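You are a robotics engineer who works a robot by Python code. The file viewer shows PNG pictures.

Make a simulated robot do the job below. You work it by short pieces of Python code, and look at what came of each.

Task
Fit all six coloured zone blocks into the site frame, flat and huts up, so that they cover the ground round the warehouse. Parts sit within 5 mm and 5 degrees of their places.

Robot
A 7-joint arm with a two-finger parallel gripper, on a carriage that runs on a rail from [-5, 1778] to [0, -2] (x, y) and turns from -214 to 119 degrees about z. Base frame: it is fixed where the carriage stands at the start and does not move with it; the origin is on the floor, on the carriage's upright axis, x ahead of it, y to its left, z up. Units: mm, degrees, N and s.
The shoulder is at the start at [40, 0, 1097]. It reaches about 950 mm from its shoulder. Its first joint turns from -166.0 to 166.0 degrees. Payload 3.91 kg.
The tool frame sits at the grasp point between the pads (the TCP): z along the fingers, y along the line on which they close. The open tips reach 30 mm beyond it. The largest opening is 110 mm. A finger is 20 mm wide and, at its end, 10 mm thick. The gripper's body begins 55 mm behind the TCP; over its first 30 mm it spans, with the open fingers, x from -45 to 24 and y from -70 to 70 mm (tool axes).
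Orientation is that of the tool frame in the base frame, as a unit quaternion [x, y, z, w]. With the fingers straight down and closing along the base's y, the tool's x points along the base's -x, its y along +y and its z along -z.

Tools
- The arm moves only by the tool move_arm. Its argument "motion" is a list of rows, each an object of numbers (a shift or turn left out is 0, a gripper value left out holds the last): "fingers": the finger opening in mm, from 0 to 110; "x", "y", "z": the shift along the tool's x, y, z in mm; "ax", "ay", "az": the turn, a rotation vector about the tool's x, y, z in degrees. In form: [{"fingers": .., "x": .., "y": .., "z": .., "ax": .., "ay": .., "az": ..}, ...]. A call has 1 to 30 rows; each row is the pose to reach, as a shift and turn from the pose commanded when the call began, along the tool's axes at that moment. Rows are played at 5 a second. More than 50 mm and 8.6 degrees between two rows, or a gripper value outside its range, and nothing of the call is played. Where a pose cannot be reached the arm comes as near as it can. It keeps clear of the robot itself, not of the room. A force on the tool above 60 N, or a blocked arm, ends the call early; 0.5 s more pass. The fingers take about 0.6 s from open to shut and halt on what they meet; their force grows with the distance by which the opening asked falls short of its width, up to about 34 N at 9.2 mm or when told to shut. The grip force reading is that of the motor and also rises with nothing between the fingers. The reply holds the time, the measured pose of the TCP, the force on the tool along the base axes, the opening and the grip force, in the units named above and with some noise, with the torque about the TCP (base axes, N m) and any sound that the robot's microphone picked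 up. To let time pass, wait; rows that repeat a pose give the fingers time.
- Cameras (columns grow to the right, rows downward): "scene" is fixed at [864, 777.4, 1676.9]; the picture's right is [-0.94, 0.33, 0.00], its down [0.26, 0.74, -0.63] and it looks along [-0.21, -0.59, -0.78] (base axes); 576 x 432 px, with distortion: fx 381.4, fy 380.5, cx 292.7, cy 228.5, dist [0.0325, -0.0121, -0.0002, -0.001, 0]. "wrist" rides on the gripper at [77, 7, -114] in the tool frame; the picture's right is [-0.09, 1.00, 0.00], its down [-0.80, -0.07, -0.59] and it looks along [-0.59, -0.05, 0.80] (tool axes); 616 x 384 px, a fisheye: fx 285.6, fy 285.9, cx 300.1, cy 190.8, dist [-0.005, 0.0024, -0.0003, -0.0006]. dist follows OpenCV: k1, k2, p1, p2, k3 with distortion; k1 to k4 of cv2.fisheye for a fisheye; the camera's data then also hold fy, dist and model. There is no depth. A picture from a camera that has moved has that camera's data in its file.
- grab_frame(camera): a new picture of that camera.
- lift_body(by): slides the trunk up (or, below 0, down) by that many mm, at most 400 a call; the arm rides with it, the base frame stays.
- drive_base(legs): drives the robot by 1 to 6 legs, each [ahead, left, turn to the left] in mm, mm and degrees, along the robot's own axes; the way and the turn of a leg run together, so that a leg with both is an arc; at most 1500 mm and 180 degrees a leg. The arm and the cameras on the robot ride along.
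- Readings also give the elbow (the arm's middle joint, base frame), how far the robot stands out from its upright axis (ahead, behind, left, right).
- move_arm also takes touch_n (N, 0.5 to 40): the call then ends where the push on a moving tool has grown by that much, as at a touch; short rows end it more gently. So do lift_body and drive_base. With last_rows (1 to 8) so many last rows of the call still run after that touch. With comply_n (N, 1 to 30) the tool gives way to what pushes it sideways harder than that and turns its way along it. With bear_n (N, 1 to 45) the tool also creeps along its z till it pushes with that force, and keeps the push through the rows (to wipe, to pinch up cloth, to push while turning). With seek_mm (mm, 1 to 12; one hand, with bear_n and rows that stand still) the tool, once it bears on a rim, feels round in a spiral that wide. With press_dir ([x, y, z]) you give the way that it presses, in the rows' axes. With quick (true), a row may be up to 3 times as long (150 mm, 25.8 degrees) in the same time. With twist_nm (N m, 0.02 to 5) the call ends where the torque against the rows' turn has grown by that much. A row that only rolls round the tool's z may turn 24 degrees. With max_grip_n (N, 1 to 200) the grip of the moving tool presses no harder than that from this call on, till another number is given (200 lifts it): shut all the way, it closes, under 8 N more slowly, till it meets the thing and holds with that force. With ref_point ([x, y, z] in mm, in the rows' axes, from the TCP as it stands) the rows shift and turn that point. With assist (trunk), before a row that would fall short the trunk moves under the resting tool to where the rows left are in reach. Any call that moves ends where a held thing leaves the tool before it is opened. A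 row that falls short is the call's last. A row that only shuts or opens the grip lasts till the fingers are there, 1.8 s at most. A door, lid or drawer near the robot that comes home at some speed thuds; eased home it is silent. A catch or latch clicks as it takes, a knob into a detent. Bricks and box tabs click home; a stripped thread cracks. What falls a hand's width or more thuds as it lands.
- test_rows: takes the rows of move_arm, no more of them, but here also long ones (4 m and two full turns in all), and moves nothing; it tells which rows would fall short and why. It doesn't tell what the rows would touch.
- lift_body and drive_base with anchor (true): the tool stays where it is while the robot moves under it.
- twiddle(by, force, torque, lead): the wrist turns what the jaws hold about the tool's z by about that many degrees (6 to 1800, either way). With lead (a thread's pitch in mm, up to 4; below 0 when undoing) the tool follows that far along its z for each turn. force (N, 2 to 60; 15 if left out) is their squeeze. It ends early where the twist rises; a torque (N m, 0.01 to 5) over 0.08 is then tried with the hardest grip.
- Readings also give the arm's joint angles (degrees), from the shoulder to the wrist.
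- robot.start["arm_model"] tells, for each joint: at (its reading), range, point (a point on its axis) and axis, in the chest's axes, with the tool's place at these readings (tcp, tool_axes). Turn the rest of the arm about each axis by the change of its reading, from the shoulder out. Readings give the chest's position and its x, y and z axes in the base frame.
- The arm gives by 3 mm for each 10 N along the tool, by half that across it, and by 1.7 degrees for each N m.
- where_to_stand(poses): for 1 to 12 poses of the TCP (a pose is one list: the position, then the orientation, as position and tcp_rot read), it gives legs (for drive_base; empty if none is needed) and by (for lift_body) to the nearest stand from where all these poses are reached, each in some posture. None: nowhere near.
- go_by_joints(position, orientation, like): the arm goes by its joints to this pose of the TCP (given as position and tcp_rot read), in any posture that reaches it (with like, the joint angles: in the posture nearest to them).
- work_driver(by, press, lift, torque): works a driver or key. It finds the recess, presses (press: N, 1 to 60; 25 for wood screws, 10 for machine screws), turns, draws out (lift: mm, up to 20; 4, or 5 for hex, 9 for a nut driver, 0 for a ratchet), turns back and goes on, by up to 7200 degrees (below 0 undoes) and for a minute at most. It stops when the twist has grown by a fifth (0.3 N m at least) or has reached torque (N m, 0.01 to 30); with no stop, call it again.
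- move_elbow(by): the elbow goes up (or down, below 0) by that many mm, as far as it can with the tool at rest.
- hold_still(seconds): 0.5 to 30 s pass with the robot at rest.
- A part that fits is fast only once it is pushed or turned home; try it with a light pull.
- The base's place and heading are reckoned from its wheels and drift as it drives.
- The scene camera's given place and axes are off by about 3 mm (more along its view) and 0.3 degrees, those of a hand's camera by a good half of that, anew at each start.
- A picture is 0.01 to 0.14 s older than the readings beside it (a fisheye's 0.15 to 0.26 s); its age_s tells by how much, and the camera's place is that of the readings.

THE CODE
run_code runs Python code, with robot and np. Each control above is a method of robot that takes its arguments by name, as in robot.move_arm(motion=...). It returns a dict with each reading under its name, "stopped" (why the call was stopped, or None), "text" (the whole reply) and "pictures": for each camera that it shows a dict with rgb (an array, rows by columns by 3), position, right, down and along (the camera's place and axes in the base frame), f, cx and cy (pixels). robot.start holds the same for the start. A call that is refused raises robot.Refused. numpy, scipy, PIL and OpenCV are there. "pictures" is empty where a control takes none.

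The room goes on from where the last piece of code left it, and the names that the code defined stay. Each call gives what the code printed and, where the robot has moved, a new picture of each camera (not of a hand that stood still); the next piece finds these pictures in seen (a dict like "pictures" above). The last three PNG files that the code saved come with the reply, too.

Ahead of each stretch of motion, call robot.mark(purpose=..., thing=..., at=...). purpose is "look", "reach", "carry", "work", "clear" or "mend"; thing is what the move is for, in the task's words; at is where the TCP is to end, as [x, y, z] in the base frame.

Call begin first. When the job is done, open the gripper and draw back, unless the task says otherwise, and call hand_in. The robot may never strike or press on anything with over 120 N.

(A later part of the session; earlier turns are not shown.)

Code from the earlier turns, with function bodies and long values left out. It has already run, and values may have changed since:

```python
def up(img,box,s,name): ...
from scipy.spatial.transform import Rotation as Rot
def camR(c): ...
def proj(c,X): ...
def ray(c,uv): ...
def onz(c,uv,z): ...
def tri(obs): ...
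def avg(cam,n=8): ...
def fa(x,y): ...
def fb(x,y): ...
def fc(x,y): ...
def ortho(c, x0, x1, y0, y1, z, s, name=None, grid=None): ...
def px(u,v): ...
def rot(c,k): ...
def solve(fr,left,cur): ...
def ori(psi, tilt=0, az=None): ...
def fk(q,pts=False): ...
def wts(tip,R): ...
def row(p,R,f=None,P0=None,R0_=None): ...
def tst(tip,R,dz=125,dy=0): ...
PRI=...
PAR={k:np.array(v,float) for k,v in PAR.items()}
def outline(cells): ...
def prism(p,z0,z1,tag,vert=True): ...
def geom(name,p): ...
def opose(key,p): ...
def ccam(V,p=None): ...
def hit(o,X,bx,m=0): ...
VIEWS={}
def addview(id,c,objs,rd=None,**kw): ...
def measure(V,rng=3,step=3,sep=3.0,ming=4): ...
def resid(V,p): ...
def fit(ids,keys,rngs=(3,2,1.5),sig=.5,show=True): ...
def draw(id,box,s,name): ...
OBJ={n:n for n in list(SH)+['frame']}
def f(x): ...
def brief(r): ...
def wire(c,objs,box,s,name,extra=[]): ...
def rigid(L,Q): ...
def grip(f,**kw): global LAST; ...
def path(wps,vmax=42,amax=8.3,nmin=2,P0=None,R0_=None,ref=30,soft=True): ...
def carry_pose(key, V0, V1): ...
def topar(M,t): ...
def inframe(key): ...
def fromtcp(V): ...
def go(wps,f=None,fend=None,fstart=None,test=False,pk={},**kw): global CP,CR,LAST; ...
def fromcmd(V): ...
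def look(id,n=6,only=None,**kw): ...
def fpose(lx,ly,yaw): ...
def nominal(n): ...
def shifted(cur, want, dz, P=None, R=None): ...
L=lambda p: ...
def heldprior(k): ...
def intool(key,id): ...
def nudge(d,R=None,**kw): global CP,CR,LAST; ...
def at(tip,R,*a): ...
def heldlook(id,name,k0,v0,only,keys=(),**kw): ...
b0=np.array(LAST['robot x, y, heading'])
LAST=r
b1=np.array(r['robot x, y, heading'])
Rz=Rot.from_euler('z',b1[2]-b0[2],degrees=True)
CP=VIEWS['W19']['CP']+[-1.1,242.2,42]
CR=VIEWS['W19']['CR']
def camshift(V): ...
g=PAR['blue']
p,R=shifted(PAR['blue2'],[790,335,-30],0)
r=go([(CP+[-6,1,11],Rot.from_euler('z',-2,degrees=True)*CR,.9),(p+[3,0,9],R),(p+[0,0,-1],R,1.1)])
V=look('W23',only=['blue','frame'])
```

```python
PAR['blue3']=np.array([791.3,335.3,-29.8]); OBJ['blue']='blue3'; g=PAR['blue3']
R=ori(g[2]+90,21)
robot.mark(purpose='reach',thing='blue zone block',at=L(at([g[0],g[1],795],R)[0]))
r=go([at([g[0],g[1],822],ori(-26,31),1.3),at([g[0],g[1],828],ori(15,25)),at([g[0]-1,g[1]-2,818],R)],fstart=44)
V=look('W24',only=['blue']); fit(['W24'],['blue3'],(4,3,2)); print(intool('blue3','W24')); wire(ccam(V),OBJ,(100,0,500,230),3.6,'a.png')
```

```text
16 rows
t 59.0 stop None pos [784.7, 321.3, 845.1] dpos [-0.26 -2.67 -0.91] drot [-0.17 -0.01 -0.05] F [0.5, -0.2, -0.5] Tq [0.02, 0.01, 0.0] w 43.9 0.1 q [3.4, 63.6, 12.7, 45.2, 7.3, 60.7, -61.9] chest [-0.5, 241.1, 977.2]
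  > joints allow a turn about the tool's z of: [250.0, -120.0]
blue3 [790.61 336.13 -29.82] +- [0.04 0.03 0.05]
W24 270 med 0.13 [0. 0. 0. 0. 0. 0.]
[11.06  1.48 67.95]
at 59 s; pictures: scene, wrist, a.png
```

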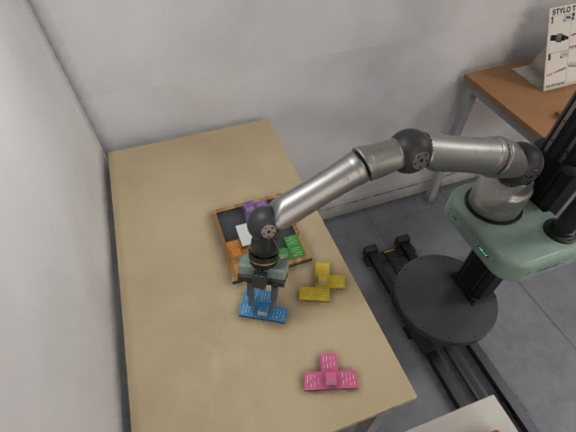

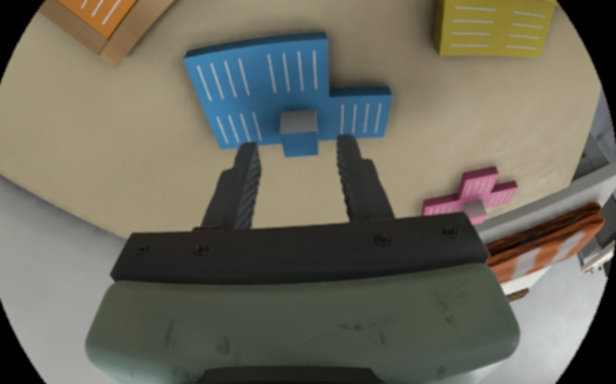

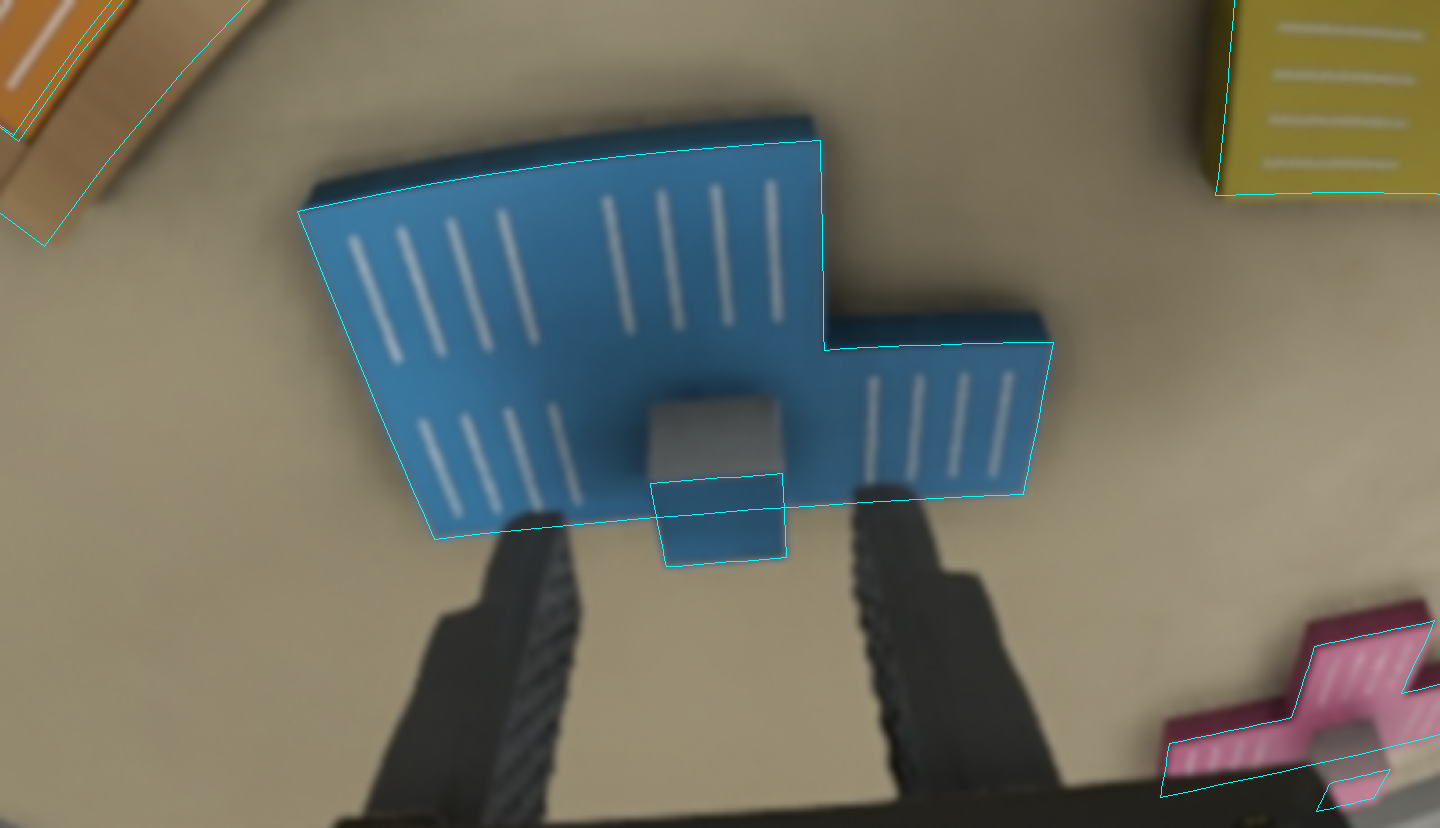

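```python
g=PAR['blue3']
r=go([at([g[0]+.6,g[1]+1.5,794.5],R)],fend=0,pk=dict(soft=False))
assert r and not r['stopped'] and 19<r['grip_width']<23
PAR['blue4']=g.copy(); OBJ['blue']='blue4'; V=look('W25',only=['blue','frame','yellow']); fit(['W25'],['W25','blue4','yellow'],(3,2,1.5)); print(intool('blue4','W25'))
p,R=shifted(PAR['blue4'],fpose(*(nominal('blue')+[.6,-.2,0])),0,P=V['P']+camshift(V)); p[2]=CP[2]
robot.mark(purpose='carry',thing='blue zone block',at=L(p+[0,0,6]))
r=go([(CP+[0,-6,46],Rot.from_euler('z',-8,degrees=True)*CR,1.6),(CP+[5,-70,60],Rot.from_euler('z',-23,degrees=True)*CR),(p+[0,12,56],R),(p+[0,0,33],R,2.3)])
V=heldlook('W26','blue','blue4','W25',['frame','purple','orange'],['purple_in','orange_in']); wire(ccam(V),OBJ,(100,0,580,230),3,'a.png')
```

```text
4 rows
t 60.3 stop None pos [787.0, 325.7, 823.3] dpos [ 1.13 -2.6   0.79] drot [-0.17 -0.01 -0.05] F [0.0, 0.2, -0.9] Tq [-0.02, 0.0, 0.01] w 20.8 33.8 q [3.0, 65.6, 12.7, 45.3, 7.2, 58.8, -62.0] chest [-0.4, 241.1, 977.1]
  > joints allow a turn about the tool's z of: [250.0, -120.0]
blue4 [791.16 335.3  -29.73] +- [0.29 0.1  0.11]
yellow [615.59 302.09 -22.81] +- [0.3  0.37 0.19]
W25 377 med 0.12 [-0.78 -0.46  0.75  0.06  0.02  0.04]
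[ 7.16  0.17 43.71]
14 rows
t 63.5 stop None pos [803.2, 28.3, 854.6] dpos [ 1.21 -2.6  -0.91] drot [-0.04 -0.09  0.11] F [-0.3, -0.5, -1.4] Tq [0.01, 0.01, -0.01] w 20.8 34.2 q [15.4, 66.1, -5.3, 38.2, 13.1, 56.0, -22.4] chest [-0.5, 241.1, 977.2]
  > joints allow a turn about the tool's z of: [200.0, -160.0]
purple_in [731.46  -9.96   0.37] +- [0.15 0.08 0.14]
orange_in [810.72 151.5    0.34] +- [0.1  0.12 0.15]
W26 446 med 0.16 [-0.78 -0.66 -0.05 -0.01  0.02  0.09]
held in frame [ 80.68 -61.56 -89.93  33.01   0.05  -0.2 ]
cam shift [-0.46 -0.73 -0.56]
held resid 0.3618548288940722
purple_in [   1.13 -101.06    0.19]
orange_in [80.91 60.15  0.16]
at 64 s; pictures: scene, wrist, a.png
```

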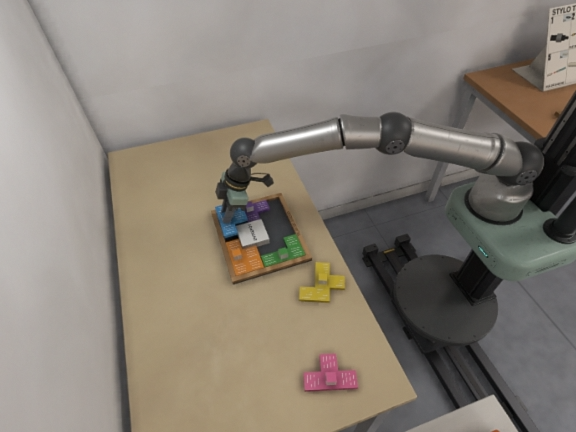

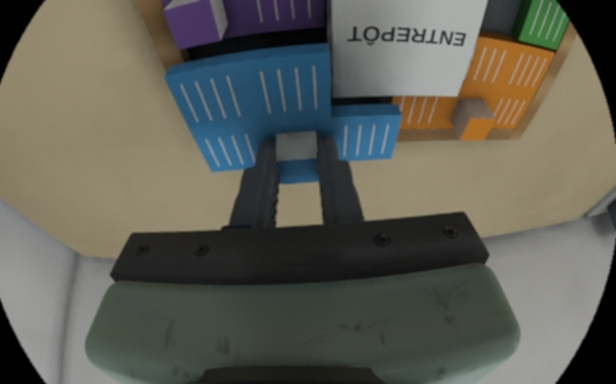

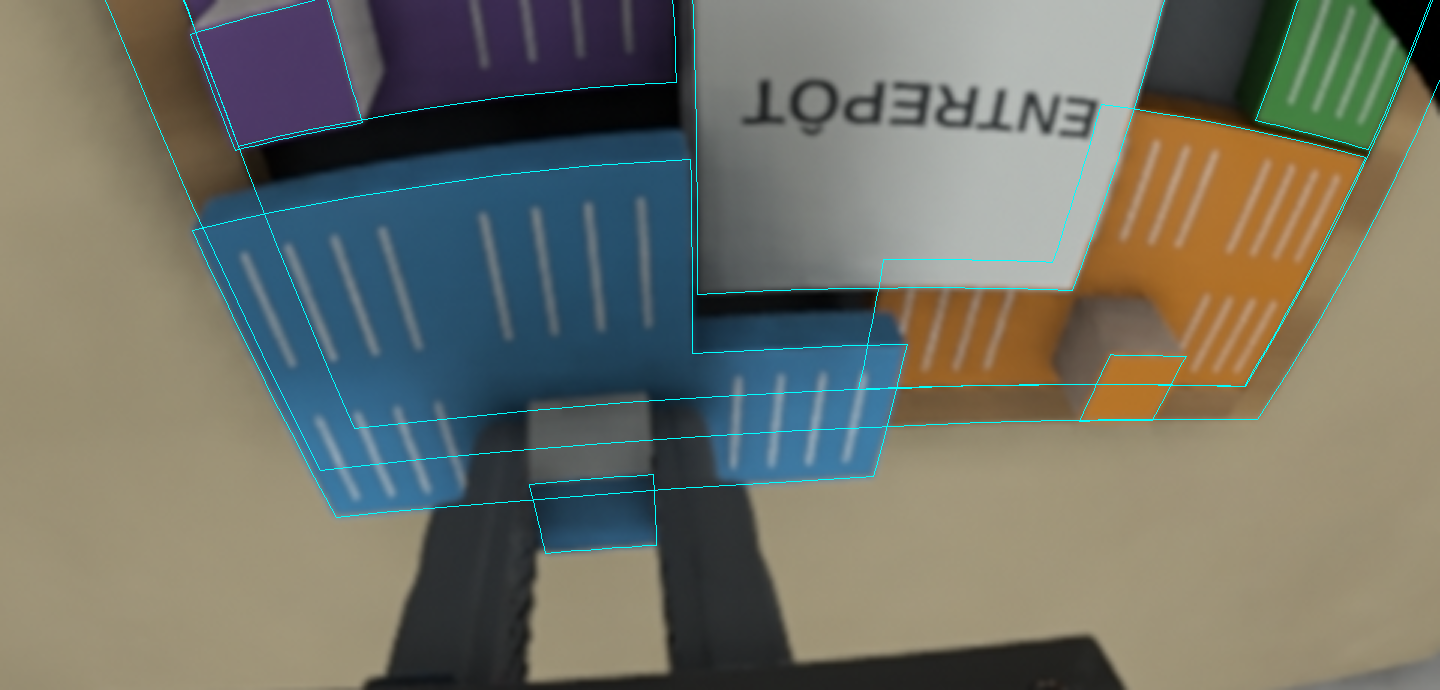

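```python
def refit_held(id,name):
    V=VIEWS[id]; k=name+'_'+id; PRI[k]=(PAR[k].copy(),[.5,.5,.4,.3,.4,.4]); V['skip']=[n for n in V['skip'] if n!=name]
    fit([id],[id,k],(2,1.5),show=False); print('refit',inframe(k))
refit_held('W26','blue')
p,R=shifted(PAR['blue_W26'][:3],fpose(80.7,-60.9,-90),0)
r=go([(p+[0,0,-3],R,1),(p+[0,0,-15],R,1.5)],touch_n=4,pk=dict(soft=False))
V=heldlook('W27','blue','blue_W26','W26',['frame','purple','orange'],['purple_in','orange_in']); refit_held('W27','blue'); draw('W27',(100,0,580,230),3,'a.png')
```

```text
refit [ 80.31 -61.57 -89.82  33.15   0.17  -0.24]
4 rows
t 64.7 stop None pos [801.5, 29.9, 839.3] dpos [-0.88 -1.7  -1.21] drot [ 0.04 -0.09 -0.15] F [-0.6, 0.8, -0.8] Tq [0.06, 0.01, 0.0] w 20.8 33.7 q [15.3, 66.9, -5.3, 39.0, 13.2, 54.5, -22.1] chest [-0.4, 241.0, 977.2]
  > joints allow a turn about the tool's z of: [200.0, -160.0]
purple_in [731.23  -9.95   0.1 ] +- [0.12 0.06 0.12]
orange_in [810.68 151.51   0.41] +- [0.1  0.12 0.14]
W27 526 med 0.14 [-1.21  1.16 -0.67  0.03 -0.08  0.11]
held in frame [ 80.46 -61.41 -90.25  19.9    0.14  -0.2 ]
cam shift [-0.05 -1.25  1.3 ]
held resid 0.22418835200332343
purple_in [   0.9  -101.05   -0.08]
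orange_in [80.86 60.16  0.23]
refit [ 80.25 -61.46 -90.32  20.09   0.11   0.03]
at 65 s; pictures: scene, wrist, a.png
```

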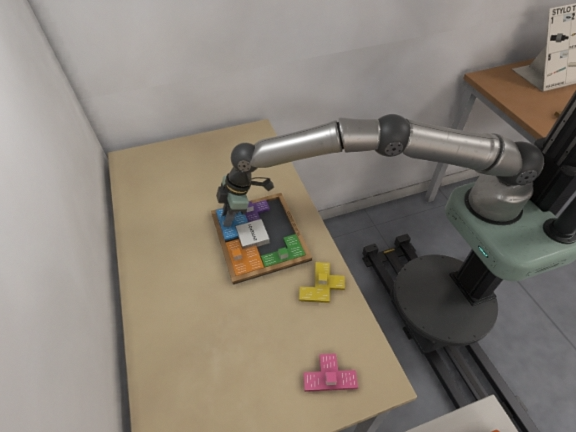

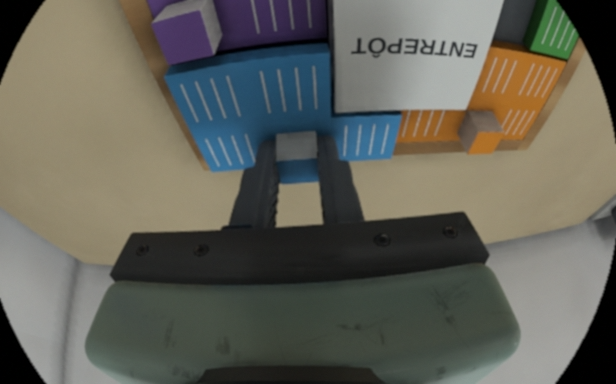

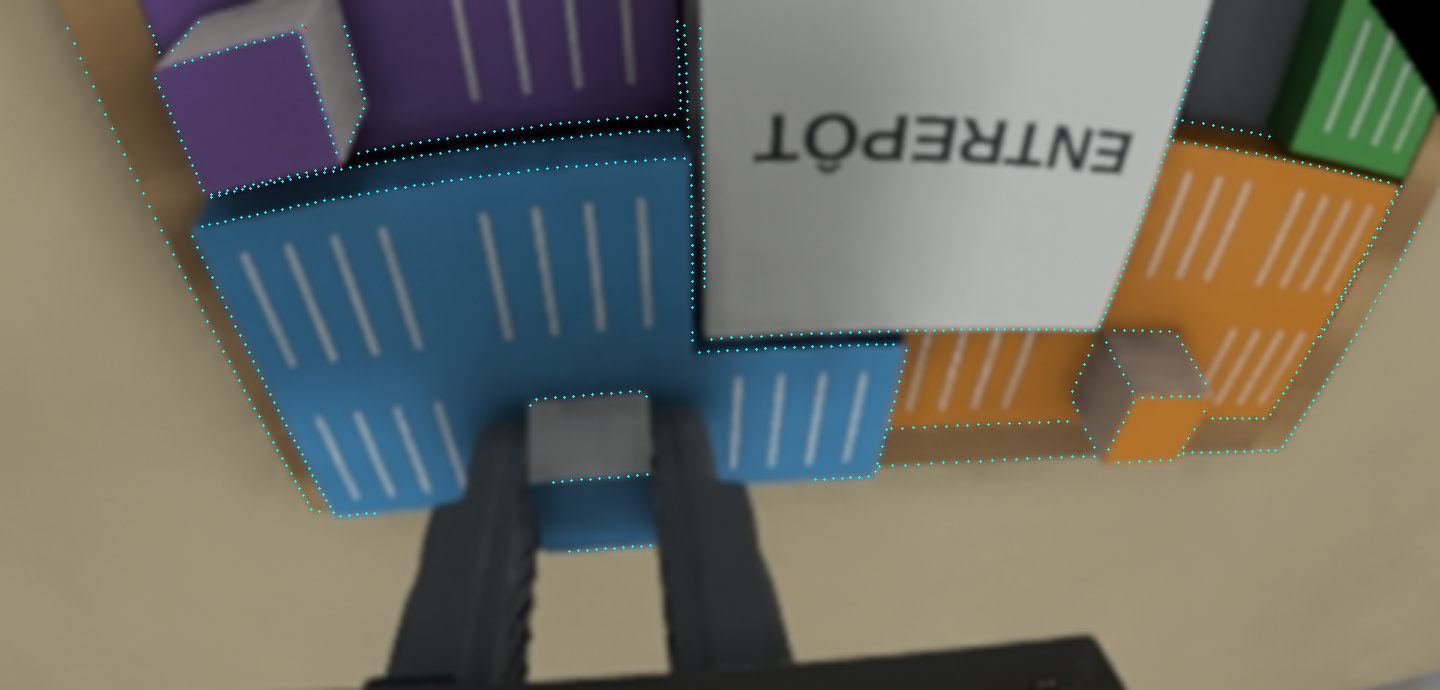

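```python
p,R=shifted(PAR['blue_W27'][:3],fpose(80.55,-60.2,-90.08),0); dz=-12.3
r=go([(p+[0,0,-.7],R,1),(p+[0,0,dz+3],R,1.7),(p+[.2,-.3,dz],R,1)],touch_n=5)
V=heldlook('W28','blue','blue_W26','W26',['frame','purple','orange'],['purple_in','orange_in']); refit_held('W28','blue'); draw('W28',(100,0,580,230),3,'a.png')
```

```text
7 rows
t 66.2 stop stopped in row 5: the force on the tool changed by as much as was asked; the commanded pose now lies on the row's line, as far along as the tool got pos [802.2, 29.3, 836.1] dpos [-0.67 -3.23  7.89] drot [ 0.07 -0.09  0.08] F [0.3, 0.3, 0.0] Tq [-0.01, 0.01, -0.04] w 20.8 34.2 q [15.4, 67.3, -5.1, 38.5, 13.1, 54.6, -22.5] chest [-0.5, 241.1, 977.2]
  > joints allow a turn about the tool's z of: [200.0, -160.0]
  > stopped in row 5: the force on the tool changed by as much as was asked; the commanded pose now lies on the row's line, as far along as the tool got
purple_in [731.41  -9.98   0.14] +- [0.12 0.06 0.11]
orange_in [810.79 151.61   0.46] +- [0.1  0.12 0.14]
W28 554 med 0.15 [ 1.43  1.43  0.12  0.   -0.01 -0.02]
held in frame [ 81.57 -60.52 -89.75  15.73   0.1   -0.2 ]
cam shift [0.98 1.32 1.18]
held resid 0.2807194562629311
purple_in [   1.08 -101.09   -0.04]
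orange_in [80.97 60.25  0.28]
refit [ 81.59 -60.67 -89.75  15.89   0.06  -0.17]
at 66 s; pictures: scene, wrist, a.png
```

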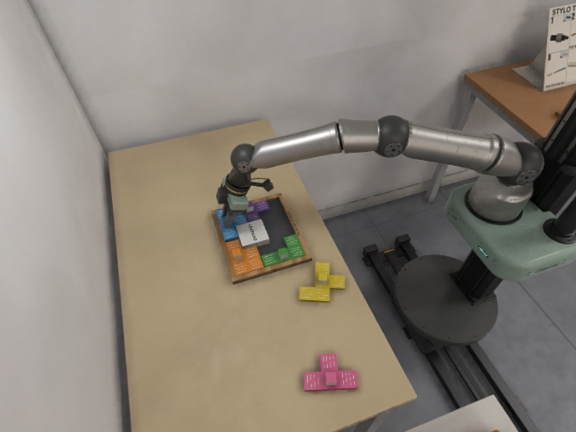

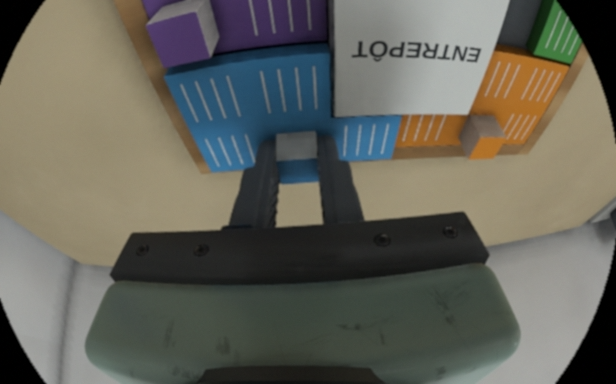

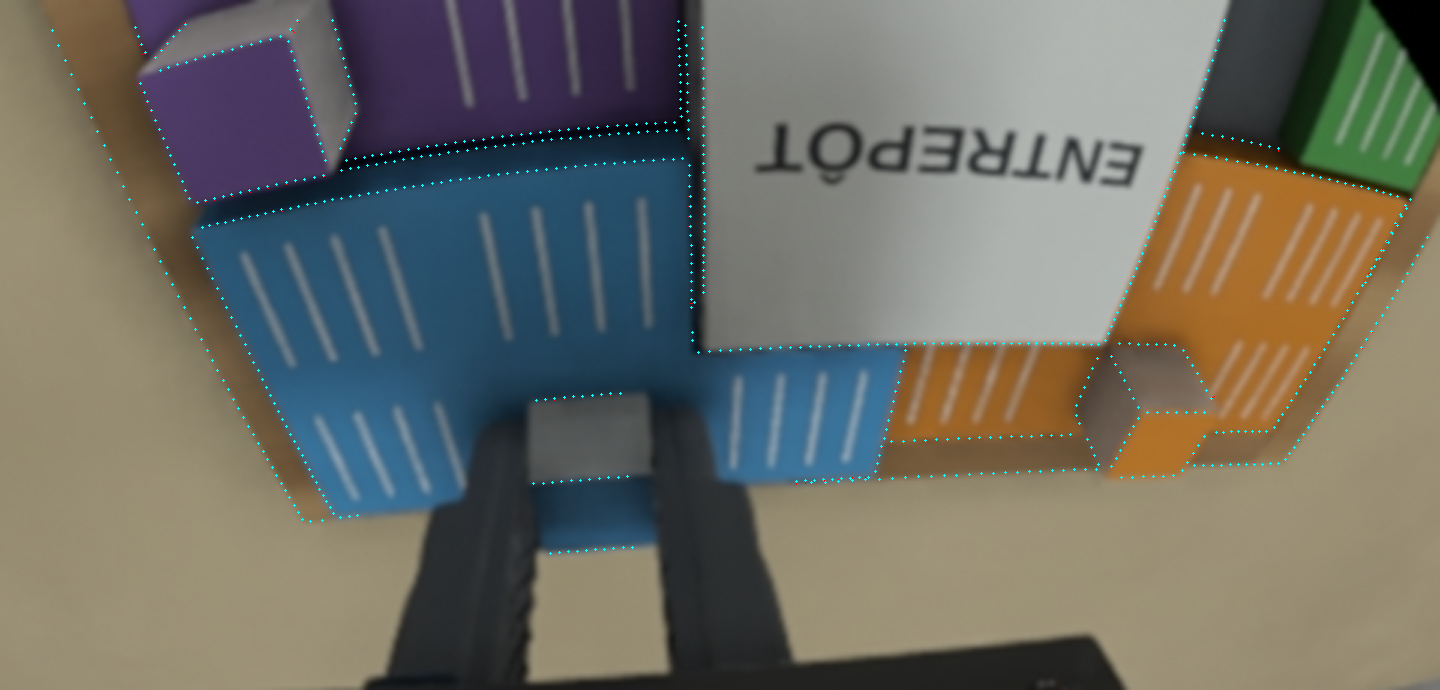

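```python
CP=np.array([p[0],p[1],837.])
p,R=shifted(PAR['blue_W28'][:3],fpose(80.6,-60.3,-89.93),0)
robot.mark(purpose='carry',thing='blue zone block',at=L(p+[0,0,-9.5]))
r=go([(p+[0,0,0],R,1.2),(p+[0,0,-2.5],R,1),(p+[0,0,-9.6],R,1.5)],touch_n=5)
if r['stopped']: CP=np.array([p[0],p[1],r['position'][2]+.8])
V=heldlook('W29','blue','blue_W28','W28',['frame','purple','orange'],['purple_in','orange_in']); refit_held('W29','blue'); draw('W29',(100,0,580,230),3,'a.png')
```

```text
7 rows
t 68.4 stop None pos [802.5, 31.9, 828.5] dpos [ 0.82 -1.33  1.1 ] drot [ 0.07 -0.09  0.27] F [0.2, 0.1, -0.6] Tq [0.04, -0.02, -0.01] w 20.8 33.5 q [15.3, 67.5, -5.0, 39.6, 13.2, 53.3, -22.8] chest [-0.4, 241.1, 977.2]
  > joints allow a turn about the tool's z of: [200.0, -160.0]
purple_in [731.06  -9.96  -0.87] +- [0.11 0.05 0.14]
orange_in [810.75 151.48   0.31] +- [0.09 0.12 0.14]
W29 594 med 0.16 [-2.33  0.49 -0.25  0.04 -0.01  0.02]
held in frame [ 80.09 -60.73 -89.83   6.7    0.07  -0.15]
cam shift [-0.13 -2.34  0.48]
held resid 0.2621572064235881
purple_in [   0.73 -101.07   -1.05]
orange_in [80.93 60.13  0.13]
refit [ 80.23 -60.48 -90.32   6.68  -0.46   0.22]
at 68 s; pictures: scene, wrist, a.png
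```

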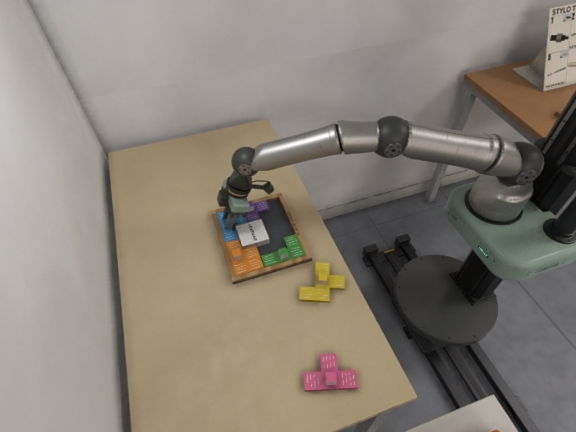

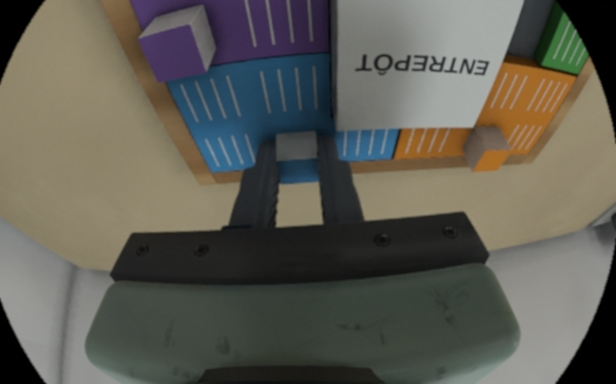

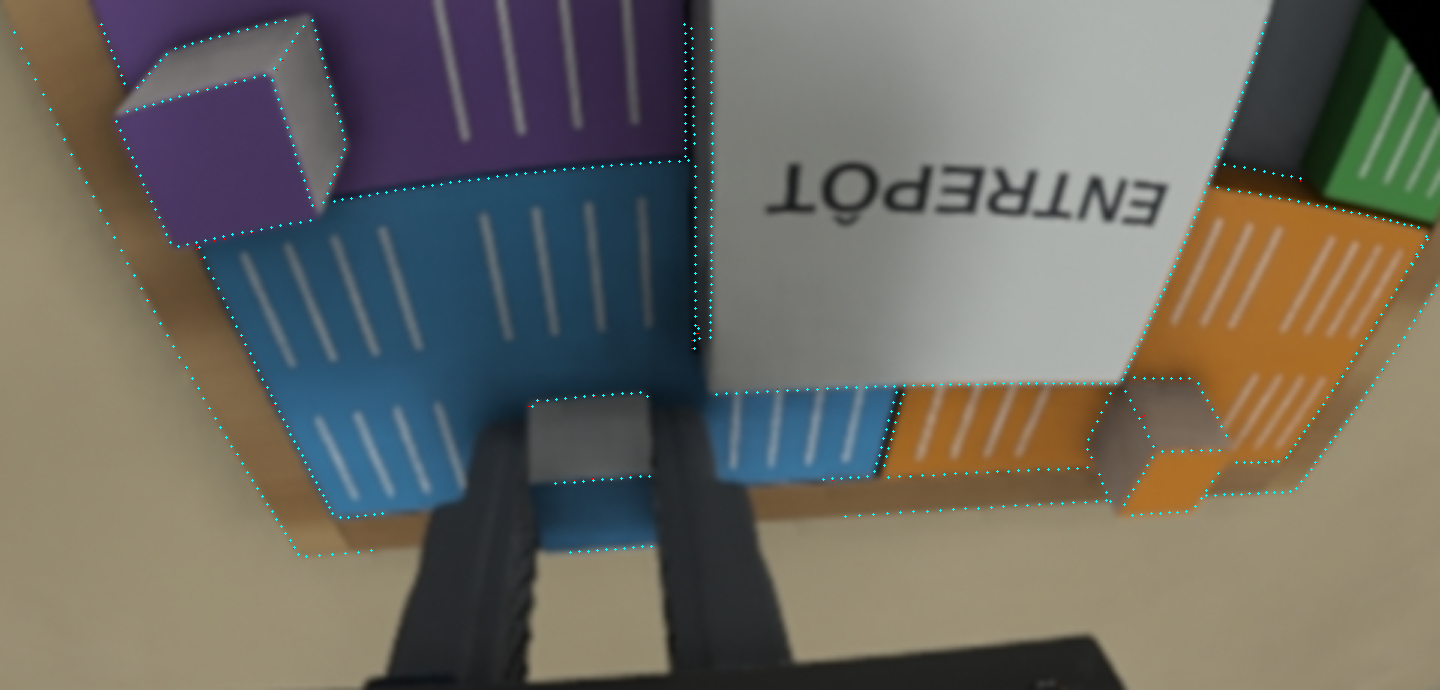

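```python
PAR['blue_in']=PAR['blue_W29'][:3].copy(); OBJ['blue']='blue_in'
robot.mark(purpose='clear',thing='blue zone block',at=L(CP+[-3,3,40]))
go([(CP+[0,0,26],CR,1.4),(CP+[-3,3,40],CR,.7)],fstart=40,pk=dict(soft=False))
V=look('W30',only=['frame','blue','purple','orange']); fit(['W30'],['W30'],(4,3,2),show=False); fit(['W30'],['W30','blue_in','purple_in'],(2,1.5),show=False); print(inframe('blue_in'),inframe('purple_in'))
g=PAR['yellow']; R=ori(g[2])
robot.mark(purpose='reach',thing='yellow zone block',at=L([g[0],g[1],822]))
go([([g[0]+20,g[1]-30,868],ori(g[2]+3,2)),([g[0],g[1],850],R,1.2)])
V=look('W31',only=['yellow']); PAR['yellow2']=g.copy(); OBJ['yellow']='yellow2'; V['objs']=dict(OBJ); fit(['W31'],['yellow2'],(4,3,2)); wire(ccam(V),OBJ,(100,0,500,230),3.6,'a.png')
```

```text
5 rows
t 70.1 stop None pos [798.8, 33.1, 868.5] dpos [ 0.12 -3.13  1.1 ] drot [ 0.04 -0.2  -0.21] F [0.4, -0.2, 0.6] Tq [0.04, 0.03, -0.01] w 39.9 0.2 q [15.0, 64.1, -5.3, 40.0, 12.7, 56.2, -21.7] chest [-0.4, 241.1, 977.2]
  > joints allow a turn about the tool's z of: [200.0, -160.0]
[ 80.76 -59.86 -90.22   6.34  -0.    -0.  ] [   0.83 -100.99    0.53    6.34    0.      0.  ]
12 rows
t 72.7 stop None pos [614.6, 299.3, 851.2] dpos [-0.99 -2.79  1.2 ] drot [-0.02 -0.11 -0.26] F [0.9, -0.1, 0.6] Tq [-0.02, -0.02, 0.02] w 39.9 0.2 q [-15.2, 40.3, -13.6, 88.2, 10.9, 52.7, 21.0] chest [-0.6, 241.0, 977.3]
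  > joints allow a turn about the tool's z of: [180.0, -240.0]
yellow2 [614.83 301.94 -23.08] +- [0.04 0.05 0.06]
W31 199 med 0.16 [0. 0. 0. 0. 0. 0.]
at 73 s; pictures: scene, wrist, a.png
```

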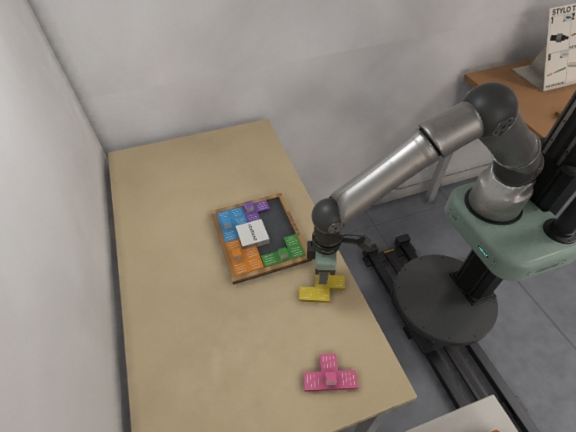

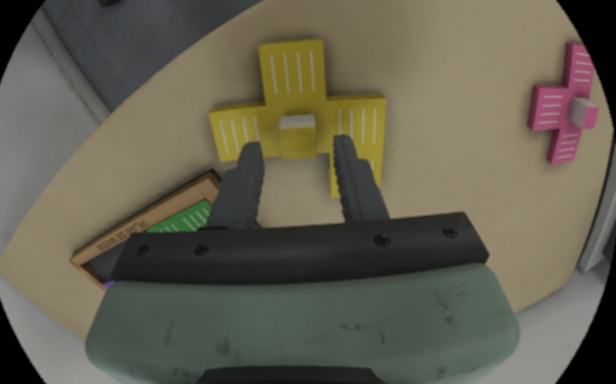

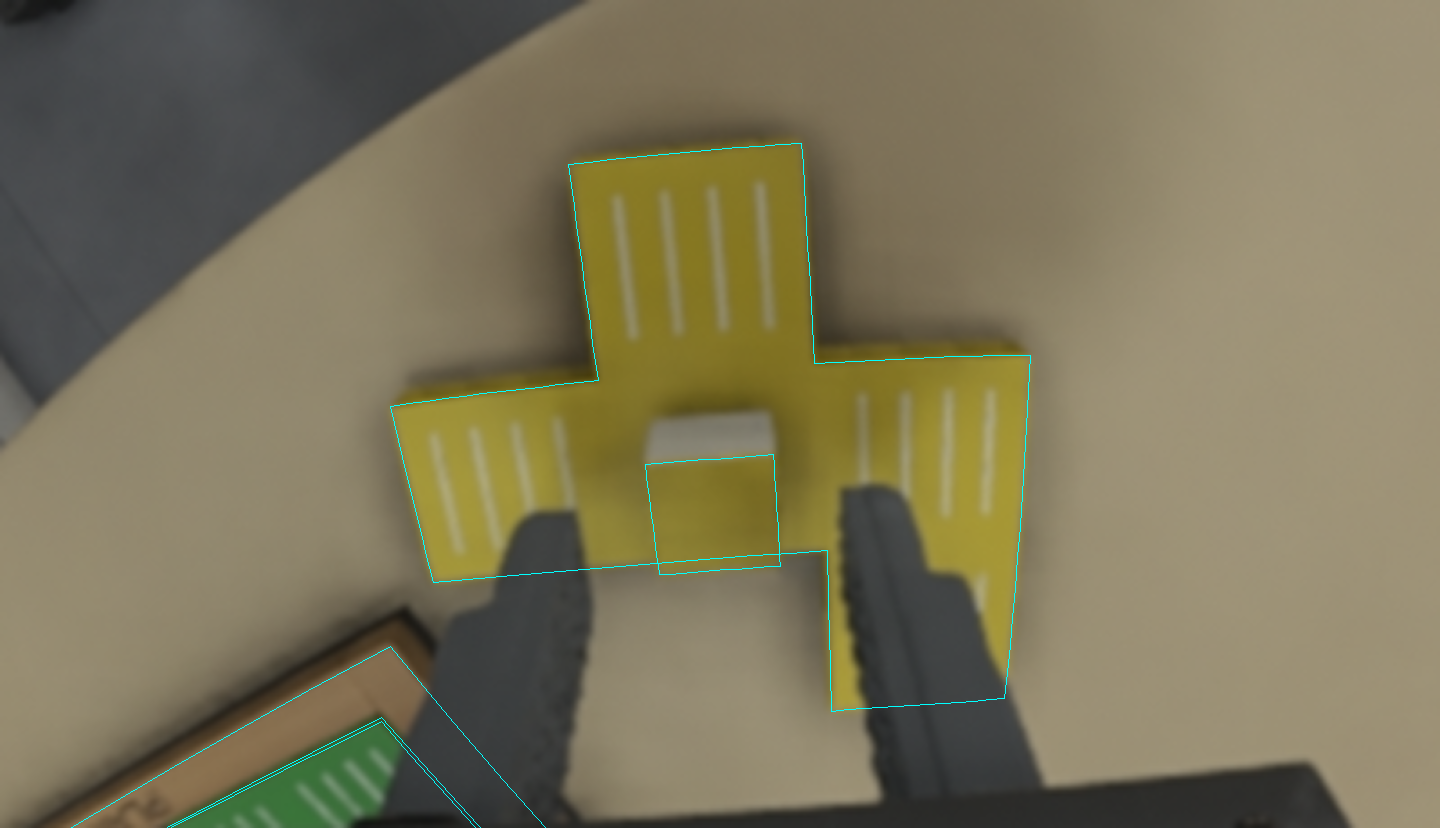

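```python
g=PAR['yellow2']; R=ori(g[2])
r=go([([g[0],g[1]+.3,822],R)],fend=0,pk=dict(soft=False))
assert r and not r['stopped'] and 19<r['grip_width']<23
PAR['yellow3']=g.copy(); OBJ['yellow']='yellow3'; V=look('W32',only=['yellow','frame','pink']); fit(['W32'],['W32','yellow3','pink'],(3,2,1.5)); print(intool('yellow3','W32'))
p,R=shifted(PAR['yellow3'],fpose(*(nominal('yellow')+[-.3,.6,0])),0,P=V['P']+camshift(V)); p[2]=CP[2]
robot.mark(purpose='carry',thing='yellow zone block',at=L(p+[0,0,6]))
r=go([(CP+[2,-5,46],Rot.from_euler('z',3,degrees=True)*CR,1.6),((CP+p)/2+[0,0,60],Rot.from_euler('z',13,degrees=True)*CR),(p+[-1,4,53],R),(p+[0,0,32],R,2.5)])
V=heldlook('W33','yellow','yellow3','W32',['frame','purple','orange','green','blue'],['green_in','purple_in']); refit_held('W33','yellow'); draw('W33',(40,0,560,230),2.8,'a.png')
```

```text
4 rows
t 74.2 stop None pos [613.6, 299.6, 821.9] dpos [-1.23 -2.64 -0.1 ] drot [0.   0.   0.01] F [-0.1, -1.0, 0.8] Tq [-0.03, -0.01, 0.02] w 21.0 34.3 q [-14.8, 42.5, -13.0, 89.3, 11.5, 49.4, 20.6] chest [-0.5, 241.1, 977.3]
  > joints allow a turn about the tool's z of: [180.0, -240.0]
yellow3 [615.04 300.47 -23.2 ] +- [0.18 0.2  0.1 ]
pink [696.8  546.51 -17.  ] +- [0.6  0.35 0.23]
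W32 309 med 0.1 [-0.55 -0.08  0.08  0.04 -0.07  0.02]
[-1.07 -0.05 43.44]
12 rows
t 76.9 stop None pos [687.9, 109.4, 853.8] dpos [-0.76 -2.44 -0.2 ] drot [-0.    0.11 -0.18] F [0.2, -0.1, -0.3] Tq [0.02, -0.02, 0.02] w 21.0 33.6 q [7.2, 52.1, -8.1, 64.1, 7.1, 64.2, -15.4] chest [-0.5, 241.1, 977.2]
  > joints allow a turn about the tool's z of: [210.0, -180.0]
green_in [ 688.83  192.64 -179.86] +- [0.11 0.11 0.1 ]
purple_in [730.86 -10.01   0.08] +- [0.11 0.14 0.15]
W33 563 med 0.18 [-0.27  0.39  0.78  0.12 -0.15  0.13]
held in frame [-40.06  19.48  -0.28  31.57   0.     0.16]
cam shift [ 0.75 -0.33 -0.4 ]
held resid 0.3147884756326751
green_in [-40.86 101.67 179.96]
purple_in [   0.53 -101.11   -0.1 ]
refit [-40.46  19.8   -0.23  32.01  -0.14   0.48]
at 77 s; pictures: scene, wrist, a.png
```

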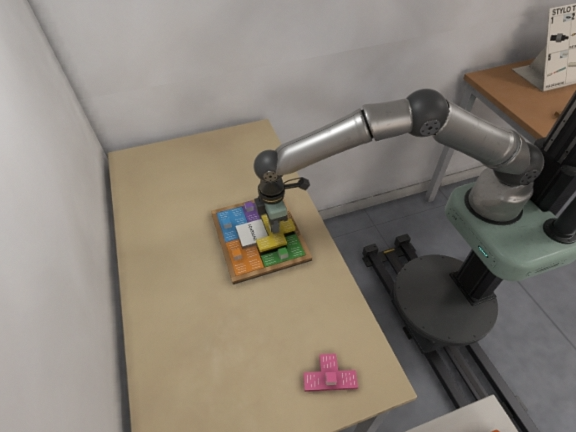

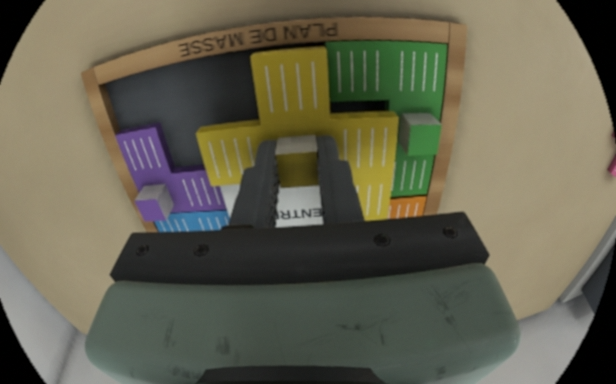

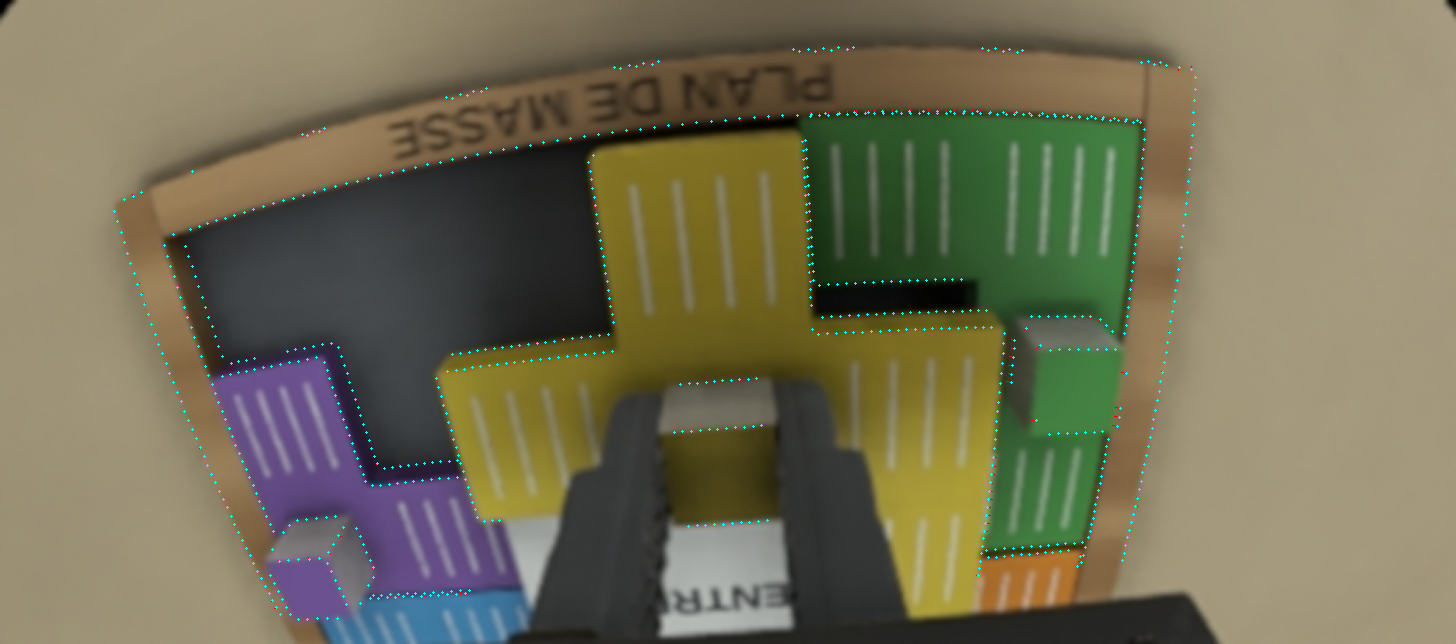

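```python
p,R=shifted(PAR['yellow_W33'][:3],fpose(-40.4,20.6,0),0)
r=go([(p+[0,0,-2.5],R,1),(p+[0,0,-14.5],R,1.1)],touch_n=4)
if r['stopped']: CP=np.array([p[0],p[1],r['position'][2]])
V=heldlook('W34','yellow','yellow3','W32',['frame','purple','orange','green','blue'],['green_in','purple_in']); refit_held('W34','yellow'); draw('W34',(40,0,560,230),2.8,'a.png')
```

```text
5 rows
t 78.1 stop None pos [689.3, 112.1, 840.2] dpos [ 0.58 -0.54  0.7 ] drot [ 0.   -0.11  0.04] F [-0.3, -0.7, -1.3] Tq [-0.02, 0.01, -0.03] w 21.0 34.2 q [7.2, 53.0, -7.9, 64.7, 7.1, 62.7, -15.8] chest [-0.4, 241.1, 977.2]
  > joints allow a turn about the tool's z of: [210.0, -180.0]
green_in [ 688.73  192.59 -179.74] +- [0.12 0.11 0.1 ]
purple_in [730.83 -10.02   0.04] +- [0.11 0.15 0.16]
W34 528 med 0.22 [-0.08  1.3  -0.65  0.04 -0.14 -0.02]
held in frame [-39.47  20.9    0.21  19.11  -0.08   0.  ]
cam shift [ 0.65 -0.13  1.3 ]
held resid 0.2989004105330052
green_in [ -40.96  101.62 -179.92]
purple_in [   0.51 -101.12   -0.14]
refit [-39.89  21.23   0.21  19.48  -0.28   0.47]
at 78 s; pictures: scene, wrist, a.png
```

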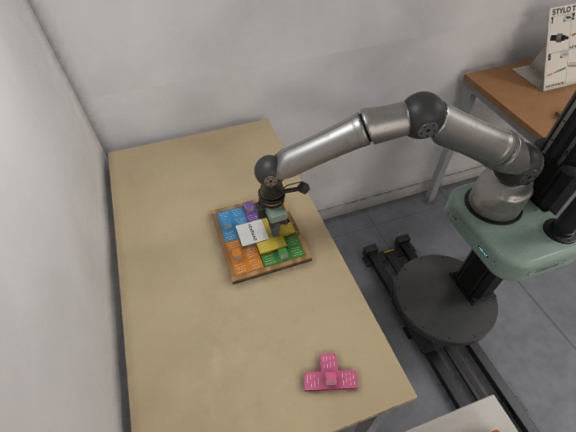

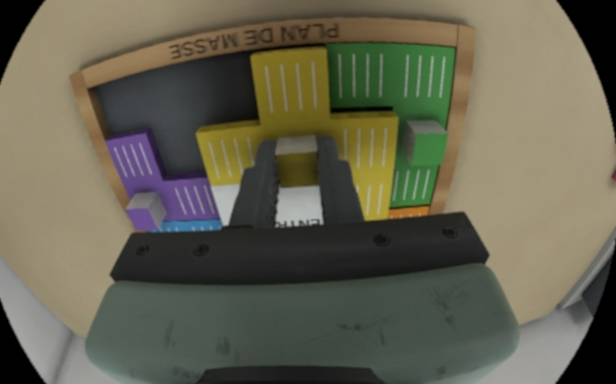

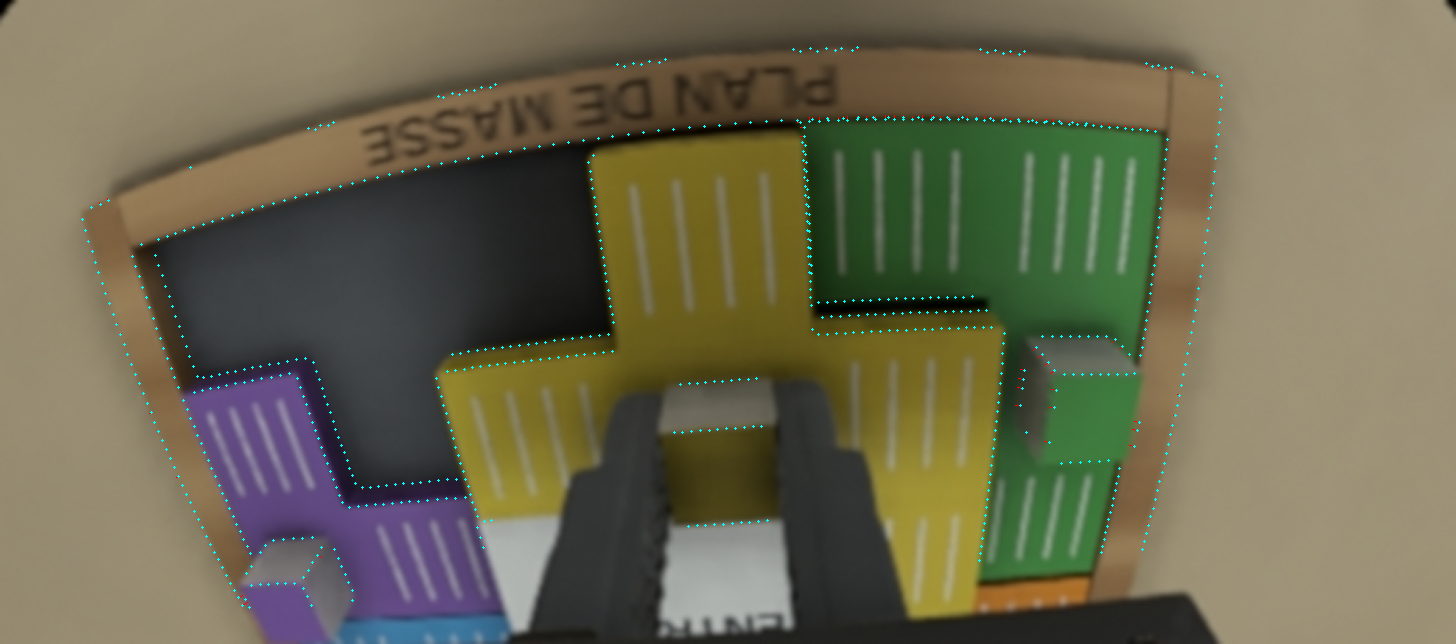

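```python
p=CP+[-.3,-.3,0]; R=Rot.from_euler('z',-.1,degrees=True)*CR
r=go([(p+[0,0,-1],R,.7),(p+[0,0,-8.5],R,1.5),(p+[0,.9,-12.5],R,.9)],touch_n=5)
if r['stopped']: CP=np.array([p[0],p[1],r['position'][2]])
V=heldlook('W35','yellow','yellow3','W32',['frame','purple','orange','green','blue'],['green_in','purple_in']); refit_held('W35','yellow'); draw('W35',(40,0,560,230),2.8,'a.png')
```

```text
6 rows
t 79.5 stop None pos [688.6, 111.7, 828.6] dpos [ 0.18 -1.54  1.6 ] drot [ 0.   -0.11  0.14] F [0.1, 0.3, 1.7] Tq [0.04, -0.03, -0.02] w 21.0 34.0 q [7.1, 53.7, -7.8, 65.2, 7.1, 61.4, -15.8] chest [-0.5, 241.1, 977.3]
  > joints allow a turn about the tool's z of: [210.0, -180.0]
green_in [ 688.18  191.67 -179.57] +- [0.1  0.1  0.08]
purple_in [730.81  -9.86   0.17] +- [0.11 0.15 0.16]
W35 581 med 0.22 [ 0.28  0.84 -0.3   0.12 -0.11 -0.05]
held in frame [-40.22  21.72   0.19   6.17  -0.06   0.1 ]
cam shift [0.52 0.24 0.74]
held resid 0.1502367705106727
green_in [ -41.51  100.7  -179.75]
purple_in [   0.48 -100.96   -0.01]
refit [-40.29  21.57   0.19   6.28   0.03   0.21]
at 80 s; pictures: scene, wrist, a.png
```

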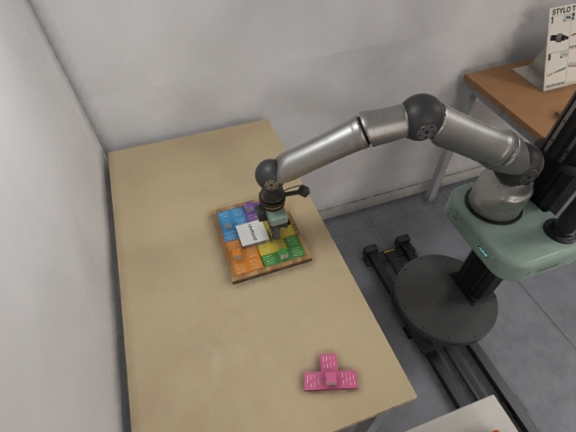

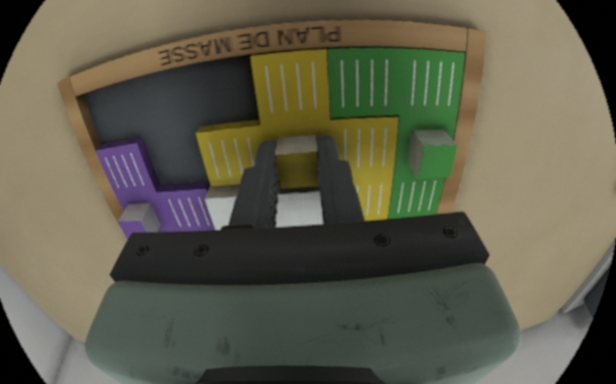

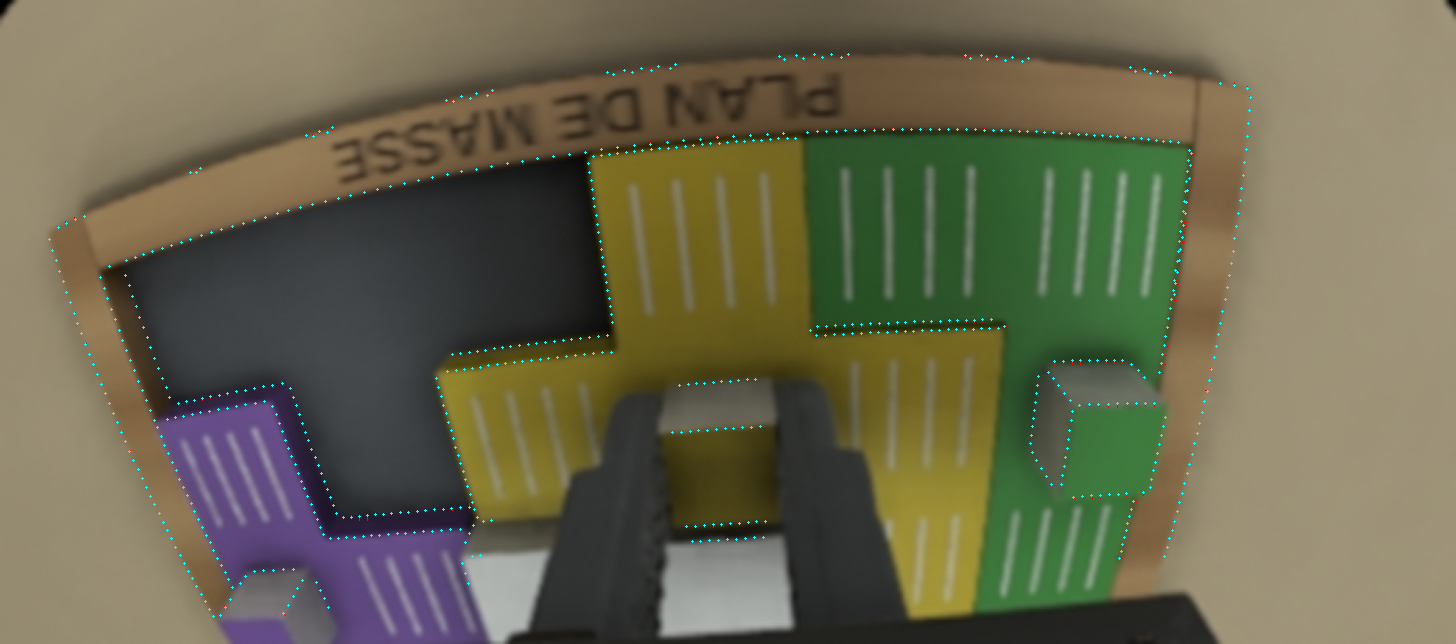

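```python
PAR['yellow_in']=PAR['yellow_W35'][:3].copy(); OBJ['yellow']='yellow_in'
robot.mark(purpose='clear',thing='yellow zone block',at=L(CP+[0,4,38]))
go([(CP+[0,0,24],CR,1.3),(CP+[0,4,38],CR,.7)],fstart=40,pk=dict(soft=False))
V=look('W36',only=['frame','yellow','purple','green']); fit(['W36'],['W36'],(4,3,2),show=False); fit(['W36'],['W36','yellow_in','purple_in','green_in'],(2,1.5),show=False); print(inframe('yellow_in'),inframe('purple_in'),inframe('green_in'))
g=PAR['pink']; R=ori(g[2])
robot.mark(purpose='reach',thing='pink zone block',at=L([g[0],g[1],822]))
go([([g[0]-2,g[1]-35,866],ori(g[2]+2)),([g[0],g[1],850],R,1.2)])
V=look('W37',only=['pink']); PAR['pink2']=g.copy(); OBJ['pink']='pink2'; V['objs']=dict(OBJ); fit(['W37'],['pink2'],(4,3,2)); wire(ccam(V),OBJ,(100,0,500,230),3.6,'a.png')
```

```text
5 rows
t 81.1 stop None pos [687.8, 114.7, 865.9] dpos [-0.62 -2.54  0.9 ] drot [ 0.   -0.11  0.14] F [-0.1, -0.4, 0.0] Tq [-0.05, 0.02, 0.01] w 40.2 0.0 q [5.9, 51.2, -9.6, 64.2, 8.2, 65.1, -16.1] chest [-0.4, 241.1, 977.7]
  > joints allow a turn about the tool's z of: [210.0, -180.0]
[-40.32  21.64   0.16   6.34   0.     0.  ] [   0.52 -101.01    0.04    6.34    0.      0.  ] [ -41.63  100.91 -179.57    6.34   -0.     -0.  ]
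14 rows
t 84.4 stop None pos [696.9, 545.1, 849.7] dpos [ 0.1  -1.41 -0.3 ] drot [-0.24 -0.08  0.21] F [0.1, -0.4, -0.6] Tq [0.0, -0.05, -0.02] w 40.2 0.0 q [-28.2, 66.7, -10.8, 35.9, 9.9, 77.9, 38.7] chest [-0.5, 241.0, 977.7]
  > joints allow a turn about the tool's z of: [140.0, -220.0]
pink2 [697.59 545.97 -17.03] +- [0.05 0.04 0.06]
W37 197 med 0.12 [0. 0. 0. 0. 0. 0.]
at 84 s; pictures: scene, wrist, a.png
```

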